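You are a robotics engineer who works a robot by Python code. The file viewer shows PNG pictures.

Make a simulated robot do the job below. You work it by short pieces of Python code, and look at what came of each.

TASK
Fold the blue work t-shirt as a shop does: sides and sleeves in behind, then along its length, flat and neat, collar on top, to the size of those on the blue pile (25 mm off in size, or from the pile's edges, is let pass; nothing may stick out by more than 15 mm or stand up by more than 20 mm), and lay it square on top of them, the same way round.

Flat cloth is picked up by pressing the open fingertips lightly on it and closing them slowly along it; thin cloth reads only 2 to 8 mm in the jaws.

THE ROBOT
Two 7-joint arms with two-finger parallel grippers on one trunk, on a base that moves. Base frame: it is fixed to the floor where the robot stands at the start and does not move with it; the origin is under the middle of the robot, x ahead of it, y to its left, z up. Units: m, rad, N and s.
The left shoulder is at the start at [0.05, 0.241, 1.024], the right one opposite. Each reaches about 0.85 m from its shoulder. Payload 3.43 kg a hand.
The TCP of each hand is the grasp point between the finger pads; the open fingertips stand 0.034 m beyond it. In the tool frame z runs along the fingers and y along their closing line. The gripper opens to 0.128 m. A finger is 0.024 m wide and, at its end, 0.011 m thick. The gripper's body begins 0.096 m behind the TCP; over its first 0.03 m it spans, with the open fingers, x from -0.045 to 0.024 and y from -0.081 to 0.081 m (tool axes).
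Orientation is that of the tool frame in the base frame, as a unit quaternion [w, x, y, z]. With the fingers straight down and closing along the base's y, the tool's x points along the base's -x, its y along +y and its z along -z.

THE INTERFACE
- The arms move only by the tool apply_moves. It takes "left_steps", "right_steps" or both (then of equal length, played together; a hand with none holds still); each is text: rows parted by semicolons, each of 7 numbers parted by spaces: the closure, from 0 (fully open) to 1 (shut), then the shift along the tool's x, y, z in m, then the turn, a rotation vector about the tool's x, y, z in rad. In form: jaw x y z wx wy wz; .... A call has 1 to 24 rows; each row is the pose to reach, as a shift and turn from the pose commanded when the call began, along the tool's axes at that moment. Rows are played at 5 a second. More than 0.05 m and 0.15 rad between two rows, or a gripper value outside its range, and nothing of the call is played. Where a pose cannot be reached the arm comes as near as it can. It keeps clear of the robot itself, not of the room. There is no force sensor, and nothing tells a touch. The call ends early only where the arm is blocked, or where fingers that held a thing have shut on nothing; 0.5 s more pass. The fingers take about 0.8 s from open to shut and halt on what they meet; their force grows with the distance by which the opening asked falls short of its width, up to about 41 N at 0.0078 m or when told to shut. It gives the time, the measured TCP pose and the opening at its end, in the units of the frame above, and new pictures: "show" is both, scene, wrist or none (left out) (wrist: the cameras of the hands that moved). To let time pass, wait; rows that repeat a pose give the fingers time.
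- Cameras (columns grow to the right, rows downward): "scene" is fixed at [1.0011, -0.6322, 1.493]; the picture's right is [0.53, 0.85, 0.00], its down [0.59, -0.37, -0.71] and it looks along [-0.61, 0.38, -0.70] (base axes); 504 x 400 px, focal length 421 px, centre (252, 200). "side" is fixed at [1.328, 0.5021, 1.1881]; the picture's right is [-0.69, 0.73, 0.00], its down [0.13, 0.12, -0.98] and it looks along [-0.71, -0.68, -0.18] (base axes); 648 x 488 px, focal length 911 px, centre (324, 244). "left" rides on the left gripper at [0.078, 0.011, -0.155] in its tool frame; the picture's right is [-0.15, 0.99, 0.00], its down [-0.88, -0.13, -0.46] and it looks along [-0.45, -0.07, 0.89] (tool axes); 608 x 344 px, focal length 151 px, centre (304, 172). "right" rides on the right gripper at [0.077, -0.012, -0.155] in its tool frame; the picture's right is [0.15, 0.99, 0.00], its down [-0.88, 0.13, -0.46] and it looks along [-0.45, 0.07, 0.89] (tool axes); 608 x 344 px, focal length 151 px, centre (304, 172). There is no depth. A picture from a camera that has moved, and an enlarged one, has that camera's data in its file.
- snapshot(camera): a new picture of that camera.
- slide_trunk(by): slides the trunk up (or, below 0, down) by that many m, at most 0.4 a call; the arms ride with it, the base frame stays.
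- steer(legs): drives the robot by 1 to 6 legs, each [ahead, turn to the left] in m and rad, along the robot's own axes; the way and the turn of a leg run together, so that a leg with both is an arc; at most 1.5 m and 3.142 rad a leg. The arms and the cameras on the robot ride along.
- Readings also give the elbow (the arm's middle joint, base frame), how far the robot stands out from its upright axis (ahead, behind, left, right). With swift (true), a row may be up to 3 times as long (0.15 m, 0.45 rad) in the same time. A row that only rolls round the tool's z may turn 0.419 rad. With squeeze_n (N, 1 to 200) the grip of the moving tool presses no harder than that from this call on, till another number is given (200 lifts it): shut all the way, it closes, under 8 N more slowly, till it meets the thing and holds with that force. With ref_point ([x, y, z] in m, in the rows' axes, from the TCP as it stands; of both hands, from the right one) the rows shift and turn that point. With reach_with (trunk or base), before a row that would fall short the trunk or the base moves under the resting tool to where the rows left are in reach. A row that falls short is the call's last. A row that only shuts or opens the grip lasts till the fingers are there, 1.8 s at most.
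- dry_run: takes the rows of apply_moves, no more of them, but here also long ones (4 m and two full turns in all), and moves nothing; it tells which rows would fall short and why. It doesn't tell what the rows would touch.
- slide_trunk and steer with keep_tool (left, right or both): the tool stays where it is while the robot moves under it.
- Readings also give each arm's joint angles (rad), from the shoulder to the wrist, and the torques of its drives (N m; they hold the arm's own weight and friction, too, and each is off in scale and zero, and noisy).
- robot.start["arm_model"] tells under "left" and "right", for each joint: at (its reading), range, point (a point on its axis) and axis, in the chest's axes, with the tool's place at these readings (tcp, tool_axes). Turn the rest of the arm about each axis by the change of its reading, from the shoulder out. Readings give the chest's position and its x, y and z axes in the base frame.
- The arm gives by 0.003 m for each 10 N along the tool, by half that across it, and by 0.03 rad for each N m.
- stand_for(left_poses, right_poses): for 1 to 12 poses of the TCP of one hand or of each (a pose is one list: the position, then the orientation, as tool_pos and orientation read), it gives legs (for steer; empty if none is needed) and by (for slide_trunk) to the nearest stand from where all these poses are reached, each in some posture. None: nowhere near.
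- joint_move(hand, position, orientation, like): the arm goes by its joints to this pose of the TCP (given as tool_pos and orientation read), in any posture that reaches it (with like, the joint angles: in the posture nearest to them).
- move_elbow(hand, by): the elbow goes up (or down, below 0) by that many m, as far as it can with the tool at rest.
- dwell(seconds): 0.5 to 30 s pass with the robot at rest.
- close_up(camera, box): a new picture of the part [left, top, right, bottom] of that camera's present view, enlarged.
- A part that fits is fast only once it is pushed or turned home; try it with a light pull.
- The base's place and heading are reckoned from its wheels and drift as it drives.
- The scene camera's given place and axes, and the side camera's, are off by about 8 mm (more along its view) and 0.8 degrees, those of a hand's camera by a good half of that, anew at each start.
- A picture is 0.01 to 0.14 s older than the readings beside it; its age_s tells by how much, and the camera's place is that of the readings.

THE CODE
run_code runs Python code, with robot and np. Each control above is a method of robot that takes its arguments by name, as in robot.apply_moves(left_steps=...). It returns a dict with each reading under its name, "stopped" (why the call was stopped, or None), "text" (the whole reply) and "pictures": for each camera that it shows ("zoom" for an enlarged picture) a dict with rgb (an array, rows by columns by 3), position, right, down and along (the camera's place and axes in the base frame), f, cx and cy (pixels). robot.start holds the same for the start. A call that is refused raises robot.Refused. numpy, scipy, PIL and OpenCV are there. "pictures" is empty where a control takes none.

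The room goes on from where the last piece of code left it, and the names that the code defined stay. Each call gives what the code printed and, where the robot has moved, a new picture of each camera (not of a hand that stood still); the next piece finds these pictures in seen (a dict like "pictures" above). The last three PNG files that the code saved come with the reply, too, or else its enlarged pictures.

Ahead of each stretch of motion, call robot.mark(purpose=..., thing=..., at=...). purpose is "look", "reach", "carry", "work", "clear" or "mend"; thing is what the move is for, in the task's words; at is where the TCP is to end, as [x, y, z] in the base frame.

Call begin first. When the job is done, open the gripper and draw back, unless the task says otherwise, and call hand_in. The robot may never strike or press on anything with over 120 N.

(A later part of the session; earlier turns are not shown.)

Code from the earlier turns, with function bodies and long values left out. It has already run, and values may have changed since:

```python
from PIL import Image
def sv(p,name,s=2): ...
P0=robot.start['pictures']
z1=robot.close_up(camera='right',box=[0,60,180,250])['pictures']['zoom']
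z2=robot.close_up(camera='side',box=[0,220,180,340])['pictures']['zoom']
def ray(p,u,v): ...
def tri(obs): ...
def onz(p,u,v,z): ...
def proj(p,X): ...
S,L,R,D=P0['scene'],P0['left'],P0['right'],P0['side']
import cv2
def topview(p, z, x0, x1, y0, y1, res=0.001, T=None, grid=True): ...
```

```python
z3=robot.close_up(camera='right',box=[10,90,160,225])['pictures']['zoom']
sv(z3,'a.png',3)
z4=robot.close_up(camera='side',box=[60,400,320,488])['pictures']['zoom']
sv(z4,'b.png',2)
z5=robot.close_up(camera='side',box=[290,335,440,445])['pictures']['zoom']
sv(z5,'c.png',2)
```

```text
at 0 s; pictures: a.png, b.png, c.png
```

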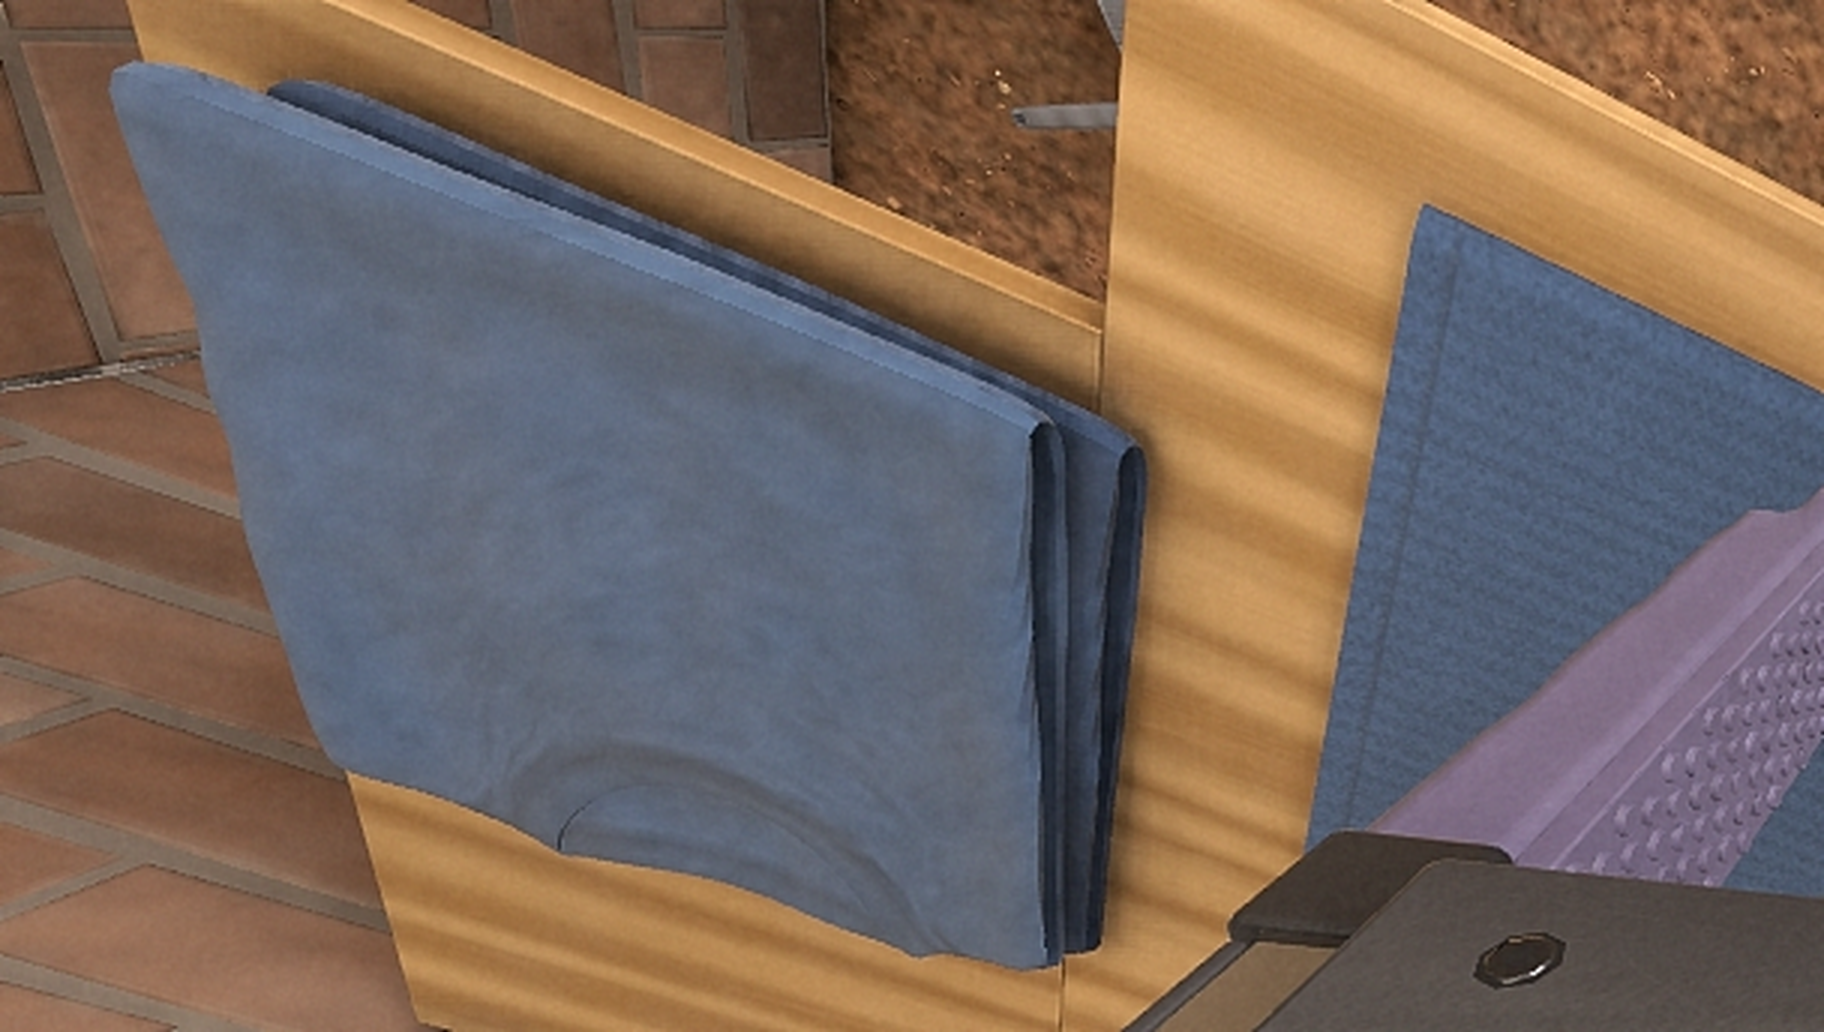

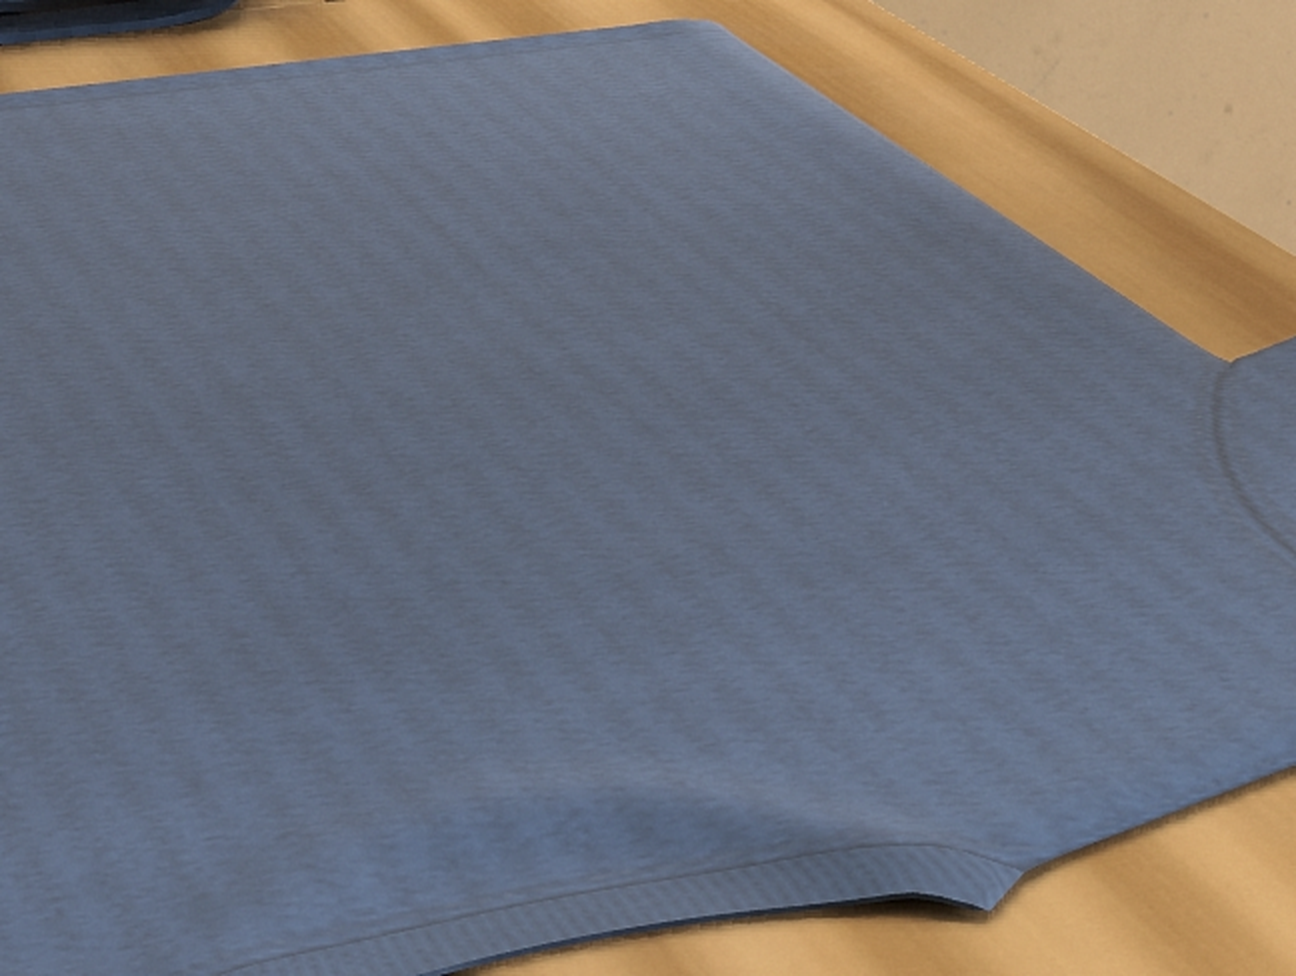

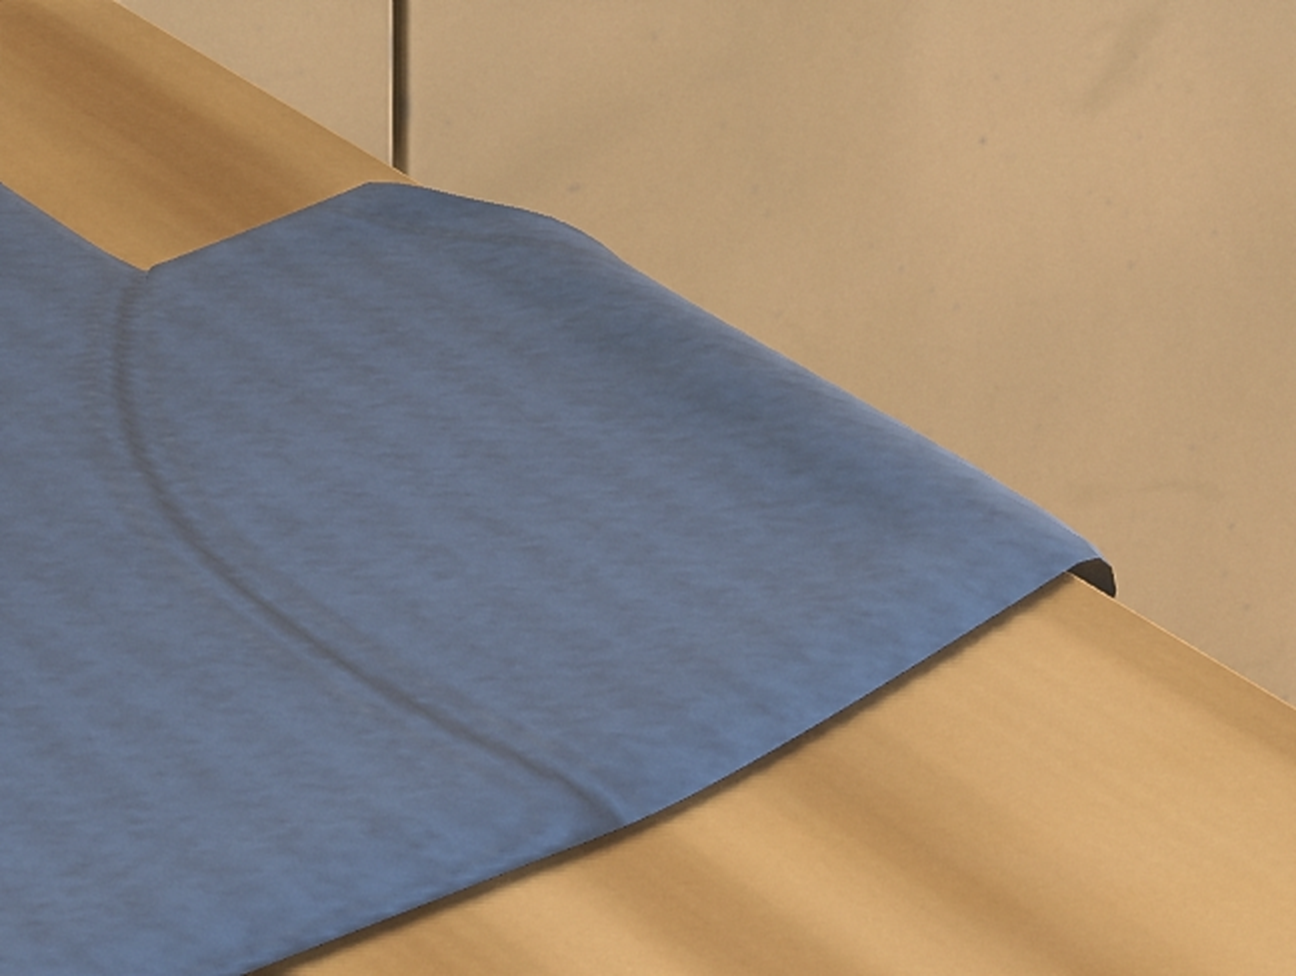

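```python
print(onz(L,965/3,515/3,.8),onz(L,100/3,361/3,.8),onz(R,445/3,220/3,.8))
print('LR', tri([(L,100/3,361/3),(R,445/3,220/3)]),tri([(L,243/3,445/3),(R,559/3,350/3)]),tri([(L,652/3,513/3),(R,940/3,530/3)]))
a=onz(L,965/3,515/3,.8);b=onz(L,100/3,361/3,.8)
th=np.arctan2((a-b)[1],(a-b)[0])-np.pi/2;print(np.degrees(th))
O=np.array([0.545,0.023]);U=np.array([np.cos(th),np.sin(th)]);V=np.array([-np.sin(th),np.cos(th)])
def t2b(W):
    W=np.array(W,float);o=W.copy();o[...,:2]=O+W[...,0:1]*U+W[...,1:2]*V;return o
def b2t(W):
    W=np.array(W,float);o=W.copy();d=W[...,:2]-O;o[...,0]=d@U;o[...,1]=d@V;return o
np.set_printoptions(precision=4,suppress=True)
for z in (0.835,0.845,0.855):
    print(z,[b2t(onz(z3,u/3,v/3,z))[:2] for u,v in [(1040,422),(115,70),(335,768),(1040,967),(557,852),(925,957)]])
print('low',[b2t(onz(z3,u/3,v/3,.81))[:2] for u,v in [(1143,445),(275,88),(1100,948)]])
print('cab',b2t(onz(L,400/3,262/3,0.0)),b2t(onz(R,548/3,135/3,0.0)),tri([(L,400/3,262/3),(R,548/3,135/3)]))
print('foot',[b2t(onz(L,u/3,v/3,0.03)) for u,v in [(428,375),(365,398),(465,415)]])
print('robot',b2t([0,0,0]))
Image.fromarray(topview(z3,0.845,0.1,0.6,-1.25,-0.8,0.0005,T=t2b)).save('a.png')
z6=robot.close_up(camera='left',box=[200,130,330,225])['pictures']['zoom']
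sv(z6,'b.png',2)
z7=robot.close_up(camera='right',box=[280,140,400,225])['pictures']['zoom']
sv(z7,'c.png',2)
```

```text
[0.54402954 0.02418111 0.8       ] [ 0.24521612 -0.82172852  0.8       ] [ 0.24729427 -0.81792795  0.8       ]
LR (array([ 0.2465, -0.8133,  0.8051]), [0.0007, 0.0007]) (array([ 0.3428, -0.7358,  0.809 ]), [0.0008, 0.0008]) (array([ 0.4874, -0.3395,  0.8011]), [0.0005, 0.0005])
-19.455517534719274
0.835 [array([ 0.2021, -0.886 ]), array([ 0.2106, -1.1638]), array([ 0.528 , -1.1616]), array([ 0.513 , -0.8804]), array([ 0.5384, -1.0808]), array([ 0.532 , -0.9305])]
0.845 [array([ 0.1941, -0.8773]), array([ 0.2024, -1.1487]), array([ 0.5124, -1.1466]), array([ 0.4978, -0.8718]), array([ 0.5226, -1.0676]), array([ 0.5164, -0.9208])]
0.855 [array([ 0.186 , -0.8687]), array([ 0.1942, -1.1336]), array([ 0.4969, -1.1316]), array([ 0.4826, -0.8633]), array([ 0.5068, -1.0545]), array([ 0.5007, -0.9111])]
low [array([ 0.2134, -0.8701]), array([ 0.2119, -1.1526]), array([ 0.522 , -0.8746])]
cab [-0.0302 -1.3541  0.    ] [-0.0315 -1.3529  0.    ] (array([ 0.0658, -1.2392,  0.0046]), [0.0005, 0.0005])
foot [array([ 0.2353, -1.3337,  0.03  ]), array([ 0.3341, -1.52  ,  0.03  ]), array([ 0.3312, -1.2635,  0.03  ])]
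robot [-0.5062 -0.2032  0.    ]
at 0 s; pictures: a.png, b.png, c.png
```

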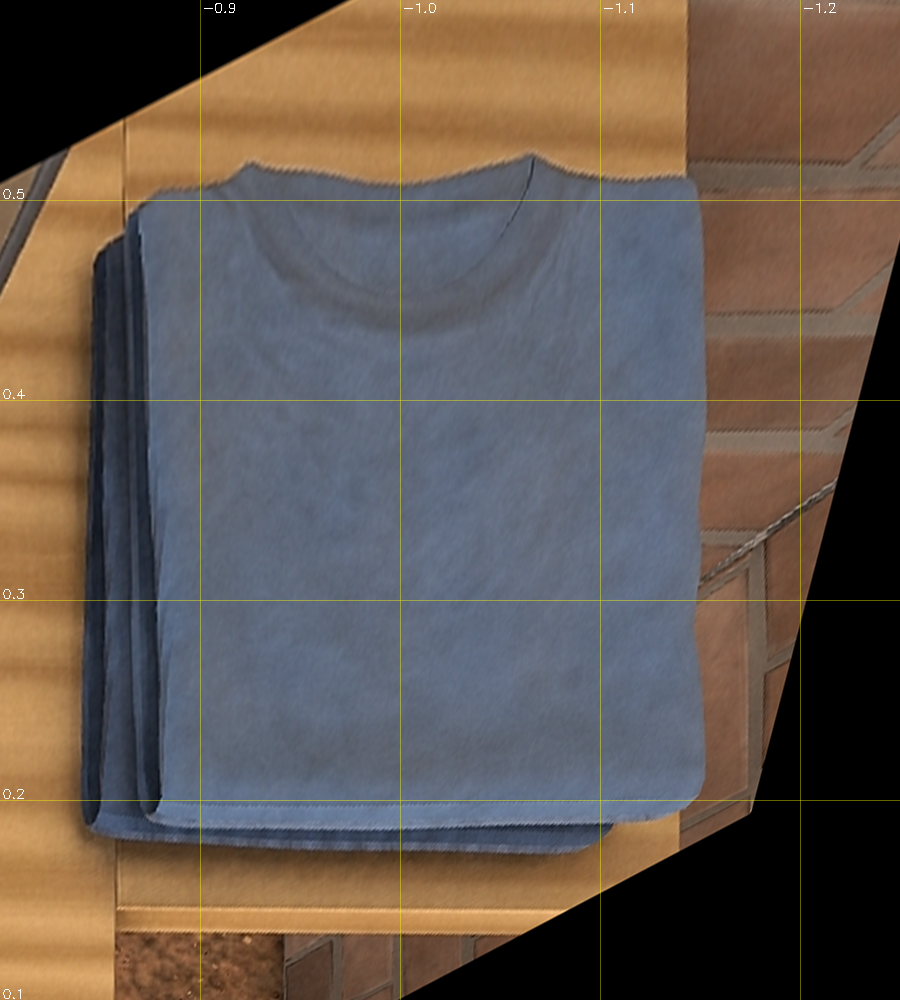

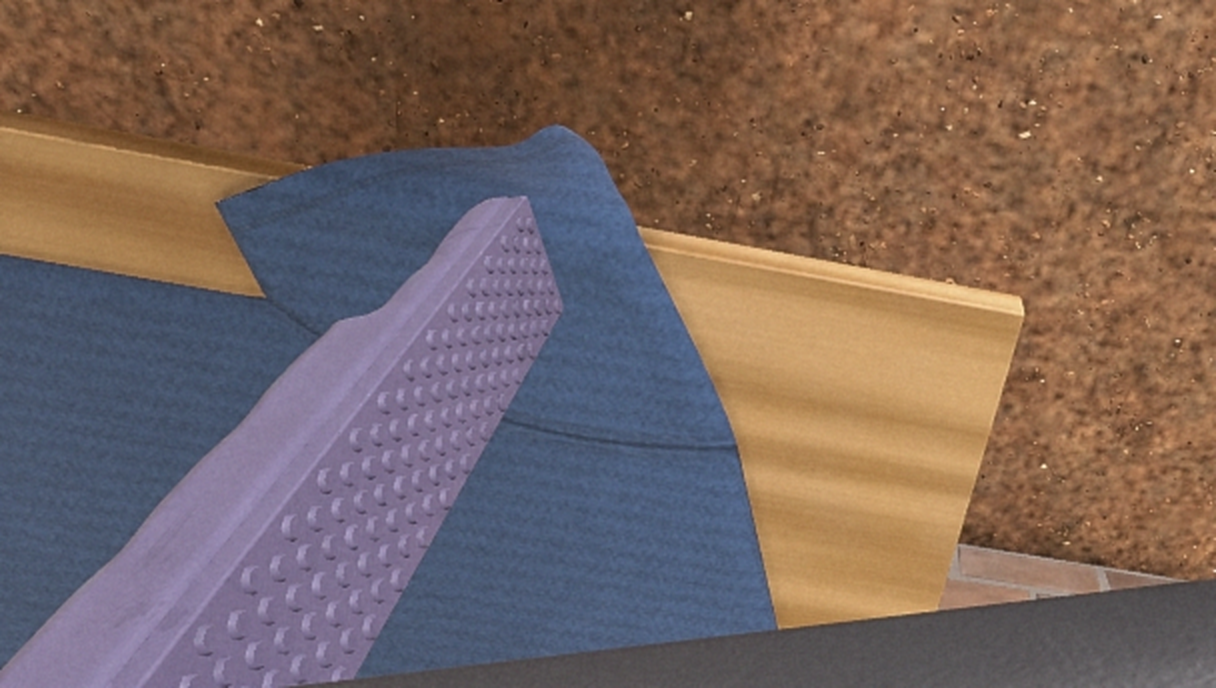

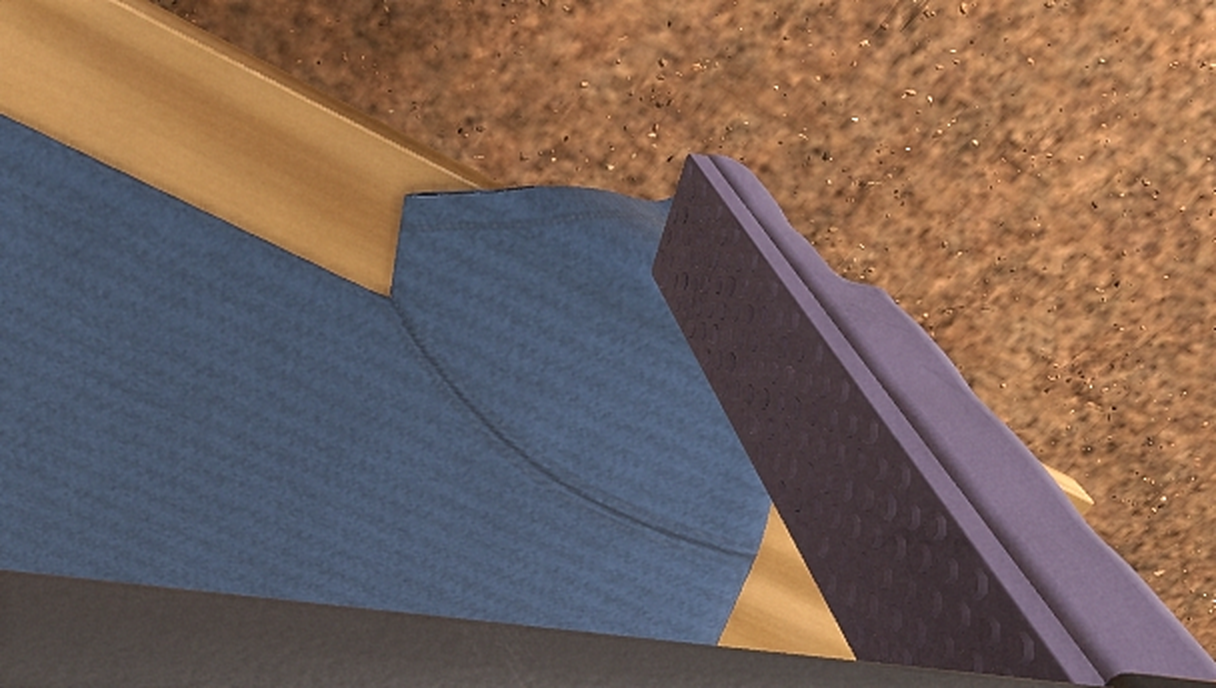

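```python
print('screw',tri([(L,776/3,57/3),(S,760/3,359/3),(R,1274/3,175/3)]))
print('knee R',tri([(L,828/3,229/3),(R,1078/3,285/3)]))
print('knee L',tri([(L,980/3,202/3),(R,1212/3,304/3)]))
print('screen corner',tri([(S,748/3,211/3),(R,1515/3,190/3),(D,1196/2,450/2)]))
from scipy.spatial.transform import Rotation as Rot
from scipy.optimize import least_squares
AM=robot.start['arm_model']
def fk(h,q):
    m=AM[h];Rm=np.eye(3);t=np.zeros(3);pts=[]
    for i in range(7):
        a=np.array(m['axis'][i]);a=a/np.linalg.norm(a);p=np.array(m['point'][i]);pts.append(Rm@p+t)
        Ri=Rot.from_rotvec(a*(q[i]-m['at'][i])).as_matrix()
        t=t+Rm@(p-Ri@p);Rm=Rm@Ri
    return Rm@np.array(m['tcp'])+t,Rm@np.array(m['tool_axes']).T,np.array(pts)
for h in ('left','right'):
    print(fk(h,robot.start[h+'_joint angles'])[0])
z8=robot.close_up(camera='scene',box=[160,40,340,240])['pictures']['zoom'];sv(z8,'a.png',2)
z9=robot.close_up(camera='right',box=[310,0,500,120])['pictures']['zoom'];sv(z9,'b.png',2)
z10=robot.close_up(camera='left',box=[220,0,360,90])['pictures']['zoom'];sv(z10,'c.png',2)
```

```text
screw (array([ 0.1124, -0.0898,  0.7858]), [0.0066, 0.0188, 0.0203])
knee R (array([ 0.1961, -0.1282,  0.3991]), [0.0006, 0.0006])
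knee L (array([0.191 , 0.1252, 0.3758]), [0.0012, 0.0012])
screen corner (array([ 0.1405, -0.0976,  0.976 ]), [0.0074, 0.0061, 0.01])
[ 0.3729 -0.013   0.098 ]
[ 0.3157 -0.3983  0.0886]
at 0 s; pictures: a.png, b.png, c.png
```

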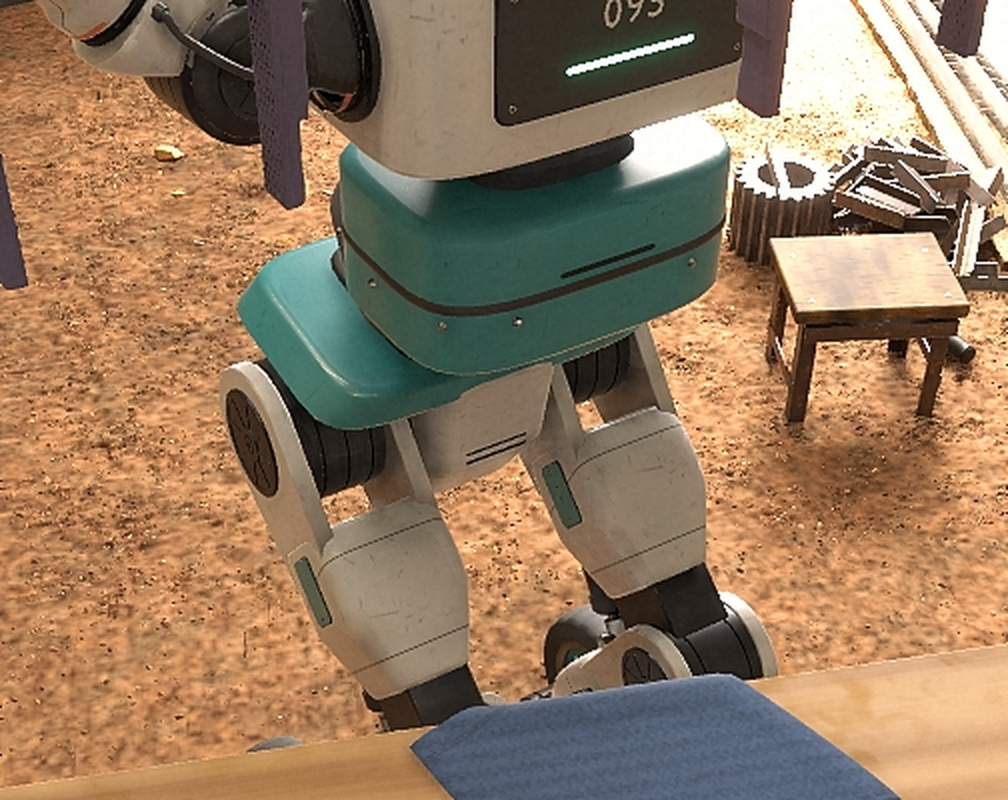

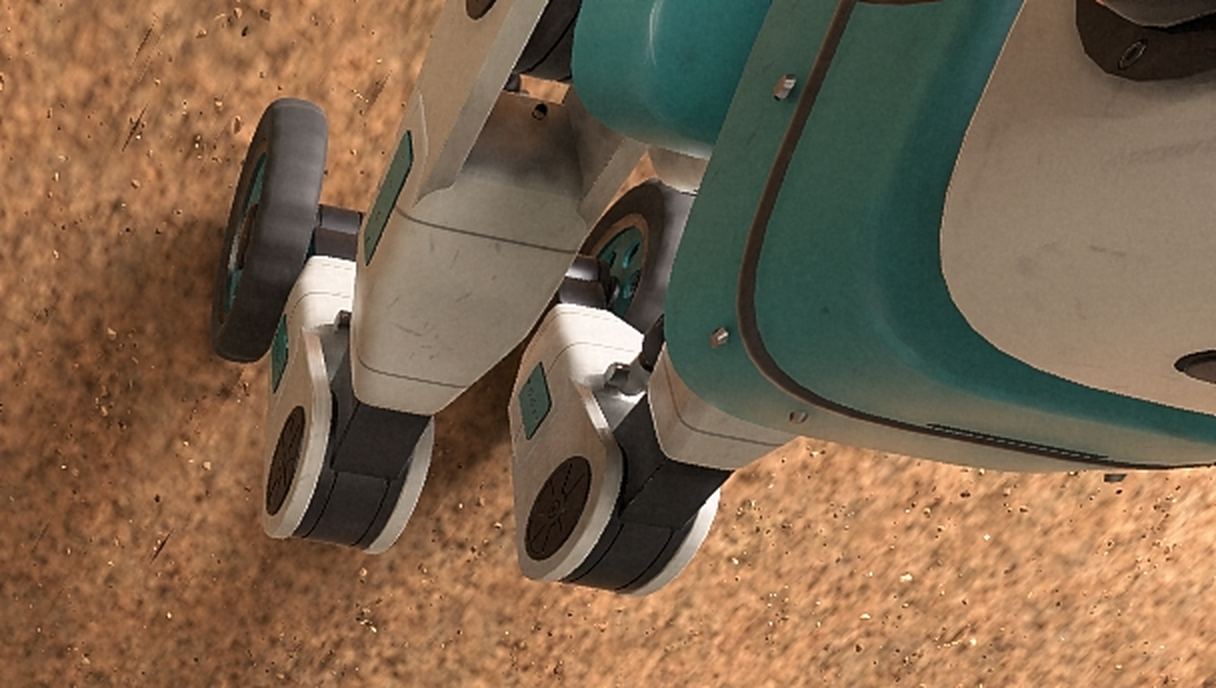

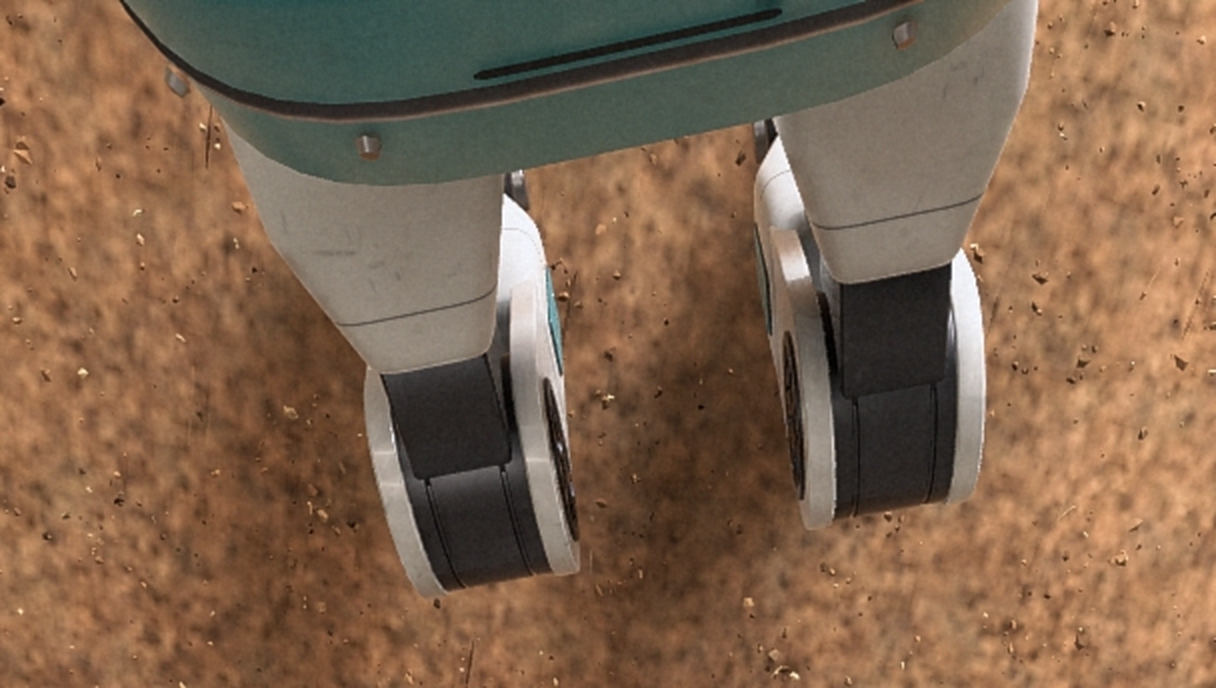

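```python
import time
def zoomat(cam,base,u,v,k=6):
    H,W=base['rgb'].shape[:2];w=W/k;h=H/k
    l=min(max(u-w/2,0),W-w);t=min(max(v-h/2,0),H-h)
    return robot.close_up(camera=cam,box=[l,t,l+w,t+h])['pictures']['zoom']
def tile(z,base,u,v,half=15,out=300,label=''):
    # crop of zoom z around base pixel (u,v); ticks in base pixels
    k=z['f']/base['f']
    zu=z['cx']+(u-base['cx'])*k;zv=z['cy']+(v-base['cy'])*k
    s=out/(2*half*k)
    M=np.array([[s,0,out/2-s*zu+0.5*s-0.5],[0,s,out/2-s*zv+0.5*s-0.5]])
    im=cv2.warpAffine(z['rgb'],M,(out,out),flags=cv2.INTER_CUBIC)
    c=out//2
    for a,b in [((c-25,c),(c-8,c)),((c+8,c),(c+25,c)),((c,c-25),(c,c-8)),((c,c+8),(c,c+25))]: cv2.line(im,a,b,(255,0,0),1)
    cv2.putText(im,label,(3,14),0,0.45,(255,255,0),1)
    return im
def montage(ts,n=5):
    while len(ts)%n: ts.append(np.zeros_like(ts[0]))
    return np.vstack([np.hstack(ts[i:i+n]) for i in range(0,len(ts),n)])
F0=[('scene','TL',384,201),('scene','hemN',26,275),('scene','pit',239,241),('scene','slvlo',227,227),('scene','sho',349,240),('scene','neckN',406,292),('scene','neckF',448,368),
('side','TL',508,458),('side','TR',218,283),('side','hemN',201,296),('side','pit',306,365),('side','slvlo',333,355),('side','sho',362,429),('side','neckN',258,475),('side','notch',125,292),
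('left','TL',322,172),('left','TR',33,120),('left','hemN',81,148),('left','pit',217,171),('left','slvlo',212,158),('left','sho',283,193),('left','hemF',131,251),
('right','TR',148,73),('right','hemN',186,117),('right','pit',313,177),('right','slvlo',315,164),('right','sho',357,208),('right','notch',144,134),('right','leafNR',13,77),('right','leafFR',54,223)]
ts=[];Z0={}
for c,n,u,v in F0:
    z=zoomat(c,P0[c],u,v);Z0[c,n]=z;ts.append(tile(z,P0[c],u,v,label='%s %s %d %d'%(c,n,u,v)))
Image.fromarray(montage(ts[:15])).save('a.png');Image.fromarray(montage(ts[15:])).save('b.png')
F1=[('scene','R-',126,111),('scene','R+',195,91),('scene','L-',314,68),('scene','L+',364,53),('side','R-',324,149),('side','R+',395,153),('side','L-',523,162),('side','L+',633,169)]
ts=[]
for c,n,u,v in F1:
    z=zoomat(c,P0[c],u,v);Z0[c,n]=z;ts.append(tile(z,P0[c],u,v,label='%s %s %d %d'%(c,n,u,v)))
Image.fromarray(montage(ts,4)).save('c.png')
```

```text
at 0 s; pictures: a.png, b.png, c.png
```

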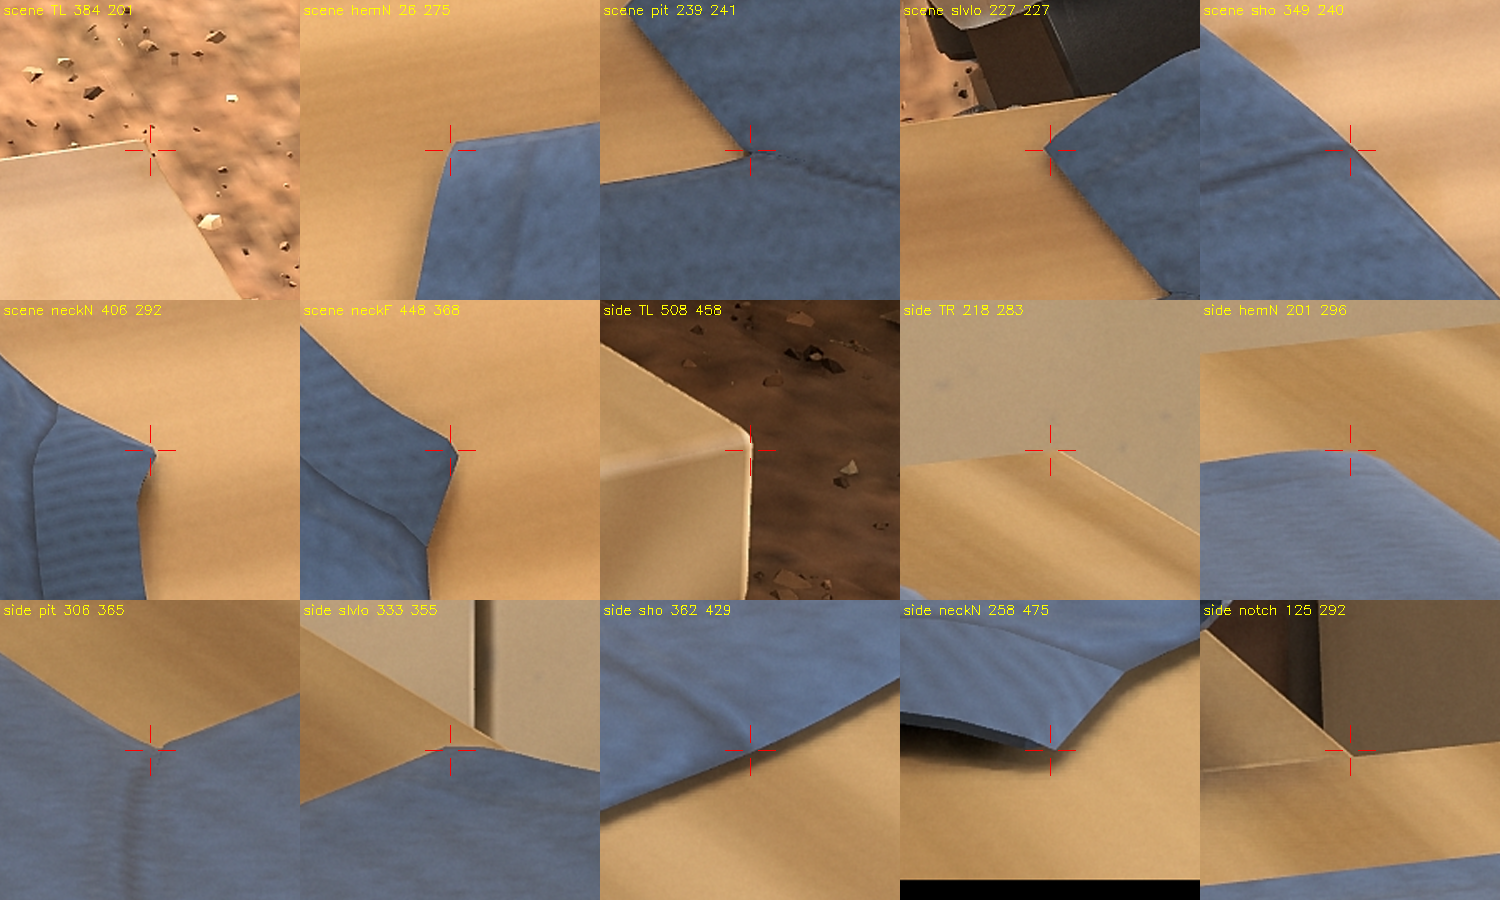

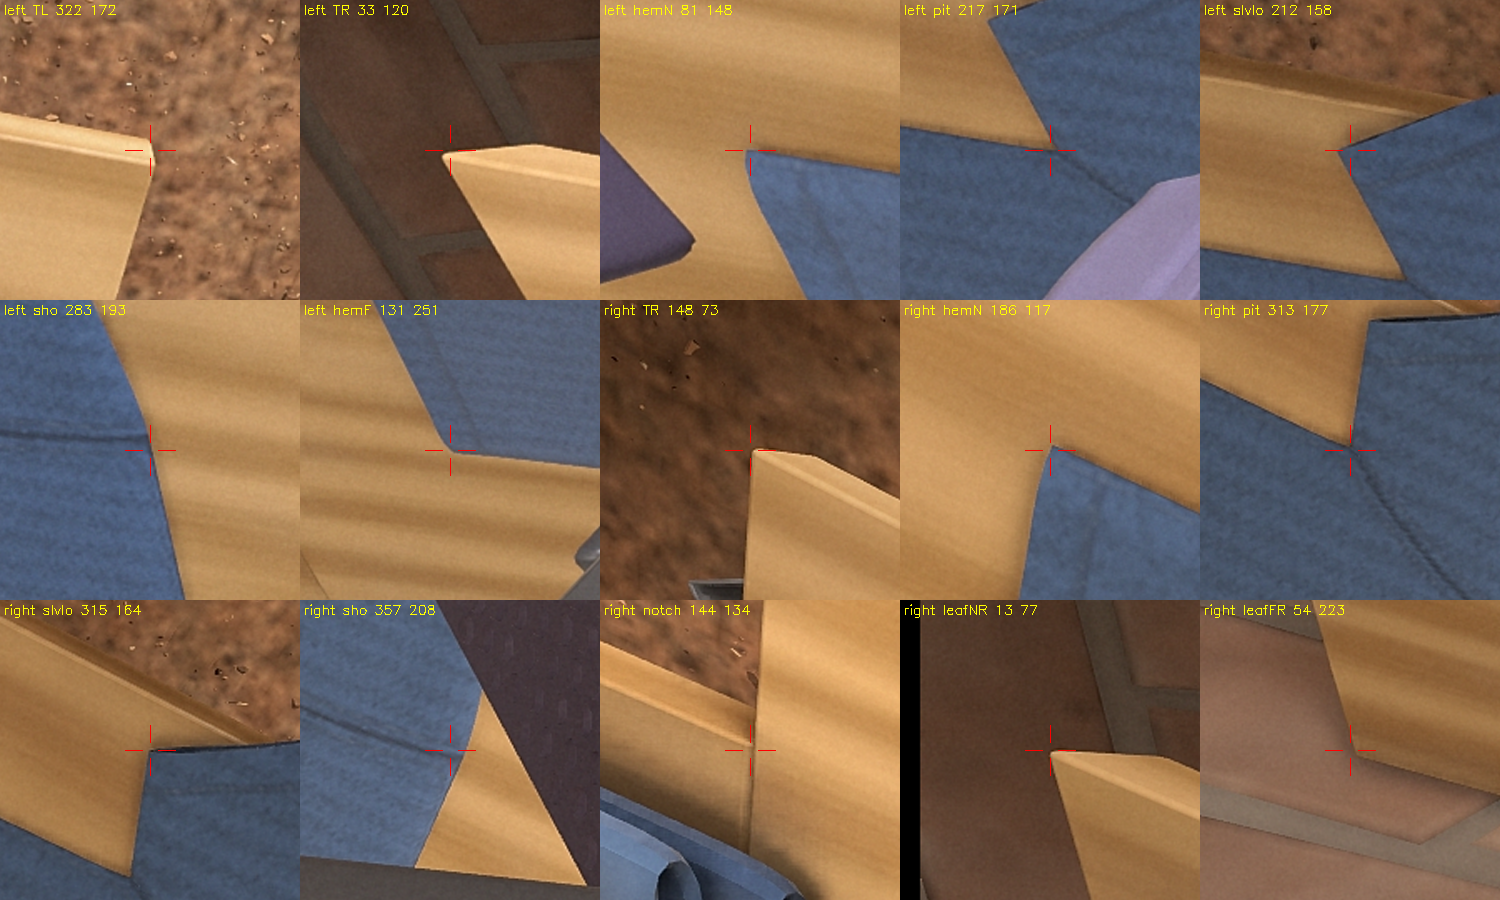

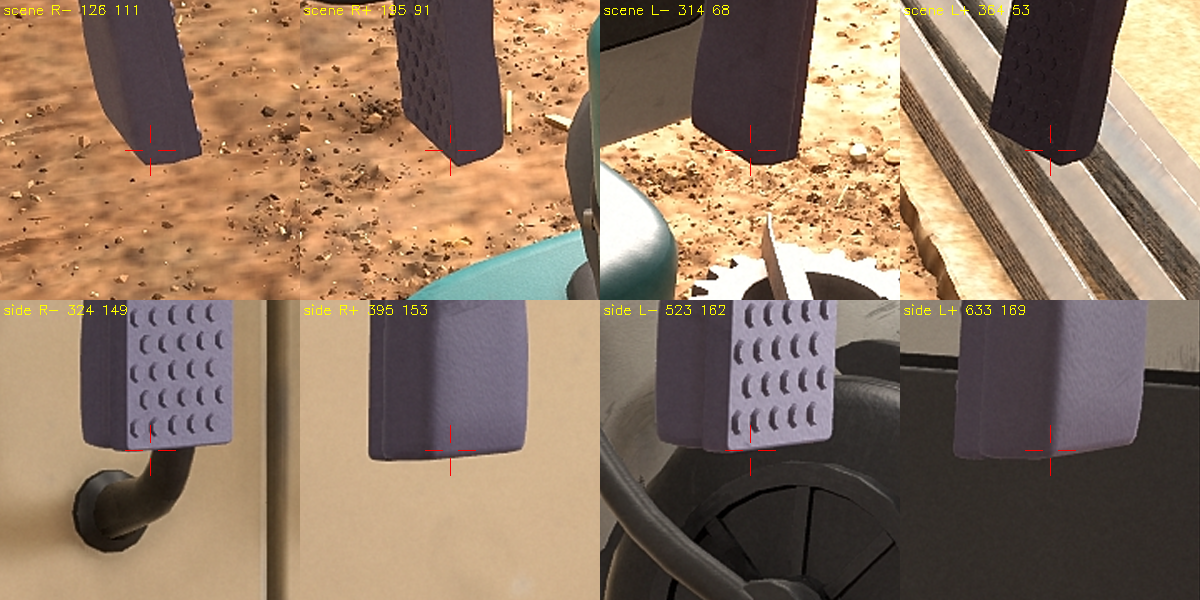

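```python
OBS={'scene':dict(TL=(383.5,199.9),hemN=(26.6,274.3),pit=(238.6,241.4),slvlo=(226.4,226.8),sho=(348.7,239.2),neckN=(406.6,292.5),neckF=(448.8,368.6)),
'side':dict(TL=(508.1,457.0),TR=(218.7,283.1),pit=(307.2,364.8),slvlo=(332.5,354.7),sho=(362.2,429.1),neckN=(258.6,474.9),notch=(125.4,292.6)),
'left':dict(TL=(322.5,173.2),TR=(32.2,120.5),hemN=(80.6,148),pit=(217.1,170.8),slvlo=(210.8,158.1),sho=(282.9,191.9),hemF=(131.3,251.3)),
'right':dict(TR=(148.3,73.0),hemN=(186.2,116.5),pit=(313,176.7),slvlo=(314.9,164.1),sho=(358.3,208.6),notch=(144.3,133.6),leafNR=(13,77.1),leafFR=(54.5,223.4))}
Rt=np.array(robot.start['right_tool_pos']);Lt=np.array(robot.start['left_tool_pos'])
def ft(t,sy,sx): return t+np.array([sx*0.012,sy*0.064,-0.034])
FT=[('side',ft(Rt,-1,1),(324-2.3,149-.1)),('side',ft(Rt,-1,-1),(324+8.2,149-.9)),('side',ft(Rt,1,1),(395-8.1,153+.9)),('side',ft(Lt,-1,1),(523-2.3,162+.1)),('side',ft(Lt,-1,-1),(523+8.2,162-.9)),('side',ft(Lt,1,1),(633-9.6,169+.7)),
('scene',ft(Rt,-1,1),(126+5.1,111+.4)),('scene',ft(Rt,1,1),(195+.8,91+1.6)),('scene',ft(Rt,1,-1),(195-4.7,91-3)),('scene',ft(Lt,-1,1),(314+4.7,68+.8)),('scene',ft(Lt,1,1),(364+.7,53+1.6)),('scene',ft(Lt,1,-1),(364-6,53-2.2))]
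def adj(p,d):
    B=np.array([p['right'],p['down'],p['along']]).T
    Uu,_,Vt=np.linalg.svd(B);B=Uu@Vt
    q=dict(p);q['position']=np.array(p['position'])+B@d[:3]
    B2=B@Rot.from_rotvec(d[3:6]).as_matrix();q['right'],q['down'],q['along']=B2.T;return q
names=sorted({n for c in OBS for n in OBS[c]});cams=['scene','side','left','right']
X0=[]
for n in names:
    c=[c for c in cams if n in OBS[c]][0];X0.append(onz(P0[c],*OBS[c][n],0.8))
tabpts=['TL','TR','notch','leafNR','leafFR']
def res(x):
    r=[];X=x[26:].reshape(-1,3);zt,dz=x[24:26]
    for i,c in enumerate(cams):
        d=x[6*i:6*i+6];p=adj(P0[c],d);s=1 if i<2 else .55
        r+=list(d[:3]/np.array([.005,.005,.009])/s)+list(d[3:]/(0.009*s))
        for n,uv in OBS[c].items(): r+=list((proj(p,X[names.index(n)])-uv)/0.4)
        for cc,W,uv in FT:
            if cc==c:r+=list((proj(p,W)-uv)/0.7)
    for n,w in zip(names,X):
        r.append((w[2]-zt)/0.0005 if n in tabpts else (w[2]-zt-dz)/0.002)
    return np.array(r)
sol=least_squares(res,np.r_[np.zeros(24),0.8,0.004,np.ravel(X0)]);x=sol.x
print('cost',sol.cost,len(sol.fun),'zt,dz',x[24:26], np.sqrt(np.diag(np.linalg.inv(sol.jac.T@sol.jac)))[24:26])
CAL={c:x[6*i:6*i+6] for i,c in enumerate(cams)};print(CAL)
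PT=dict(zip(names,x[26:].reshape(-1,3)))
a,b=PT['TL'],PT['TR'];th=np.arctan2((a-b)[1],(a-b)[0])-np.pi/2;O=a[:2].copy();U=np.array([np.cos(th),np.sin(th)]);V=np.array([-np.sin(th),np.cos(th)]);print(np.degrees(th),O)
for n in names: print(n,b2t(PT[n]))
ZT=x[24]
for z in (0.835,0.845,0.855):
    print(z,[b2t(onz(adj(z3,CAL['right']),u/3,v/3,z))[:2] for u,v in [(1040,422),(115,70),(335,768),(1040,967),(557,852),(925,957)]])
print('bench leg',b2t(onz(adj(S,CAL['scene']),137/3,557/3,0)))
```

```text
cost 14.382659443373202 118 zt,dz [0.7985 0.0034] [0.0011 0.0011]
{'scene': array([ 0.0015,  0.0005,  0.0009,  0.0107,  0.0073, -0.0054]), 'side': array([ 0.0002, -0.0009, -0.0042, -0.0023, -0.0073, -0.0011]), 'left': array([-0.0002,  0.0005,  0.0038, -0.0012,  0.0001,  0.0061]), 'right': array([ 0.0021,  0.0001, -0.0052, -0.0012,  0.0038,  0.0027])}
-20.206263971681423 [0.5544 0.0256]
TL [0.     0.     0.7986]
TR [-0.     -0.8985  0.7985]
hemF [ 0.5892 -0.7905  0.802 ]
hemN [ 0.0641 -0.7912  0.8022]
leafFR [ 0.7762 -1.2081  0.7985]
leafNR [ 0.1802 -1.2102  0.7985]
neckF [ 0.4066 -0.068   0.802 ]
neckN [ 0.2526 -0.0674  0.8017]
notch [ 0.1799 -0.8986  0.7986]
pit [ 0.062  -0.3631  0.8014]
sho [ 0.1035 -0.128   0.8013]
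slvlo [ 0.015  -0.3814  0.8034]
0.835 [array([ 0.2041, -0.8887]), array([ 0.2151, -1.1661]), array([ 0.5329, -1.1595]), array([ 0.5164, -0.8789]), array([ 0.5429, -1.0788]), array([ 0.5357, -0.9288])]
0.845 [array([ 0.1961, -0.8802]), array([ 0.2067, -1.1513]), array([ 0.5173, -1.1448]), array([ 0.5011, -0.8706]), array([ 0.5271, -1.066 ]), array([ 0.5201, -0.9194])]
0.855 [array([ 0.188 , -0.8717]), array([ 0.1984, -1.1364]), array([ 0.5016, -1.1301]), array([ 0.4859, -0.8624]), array([ 0.5112, -1.0531]), array([ 0.5044, -0.91  ])]
bench leg [-1.1961 -1.1755  0.    ]
at 0 s; pictures: none, as the robot has not moved
```

```python
zl=robot.close_up(camera='left',box=[0,165,125,255])['pictures']['zoom'];sv(zl,'a.png',3)
zl2=zoomat('left',L,245,160);sv(zl2,'b.png',2)
zr2=zoomat('right',R,345,175);sv(zr2,'c.png',2)
```

```text
at 0 s; pictures: a.png, b.png, c.png
```

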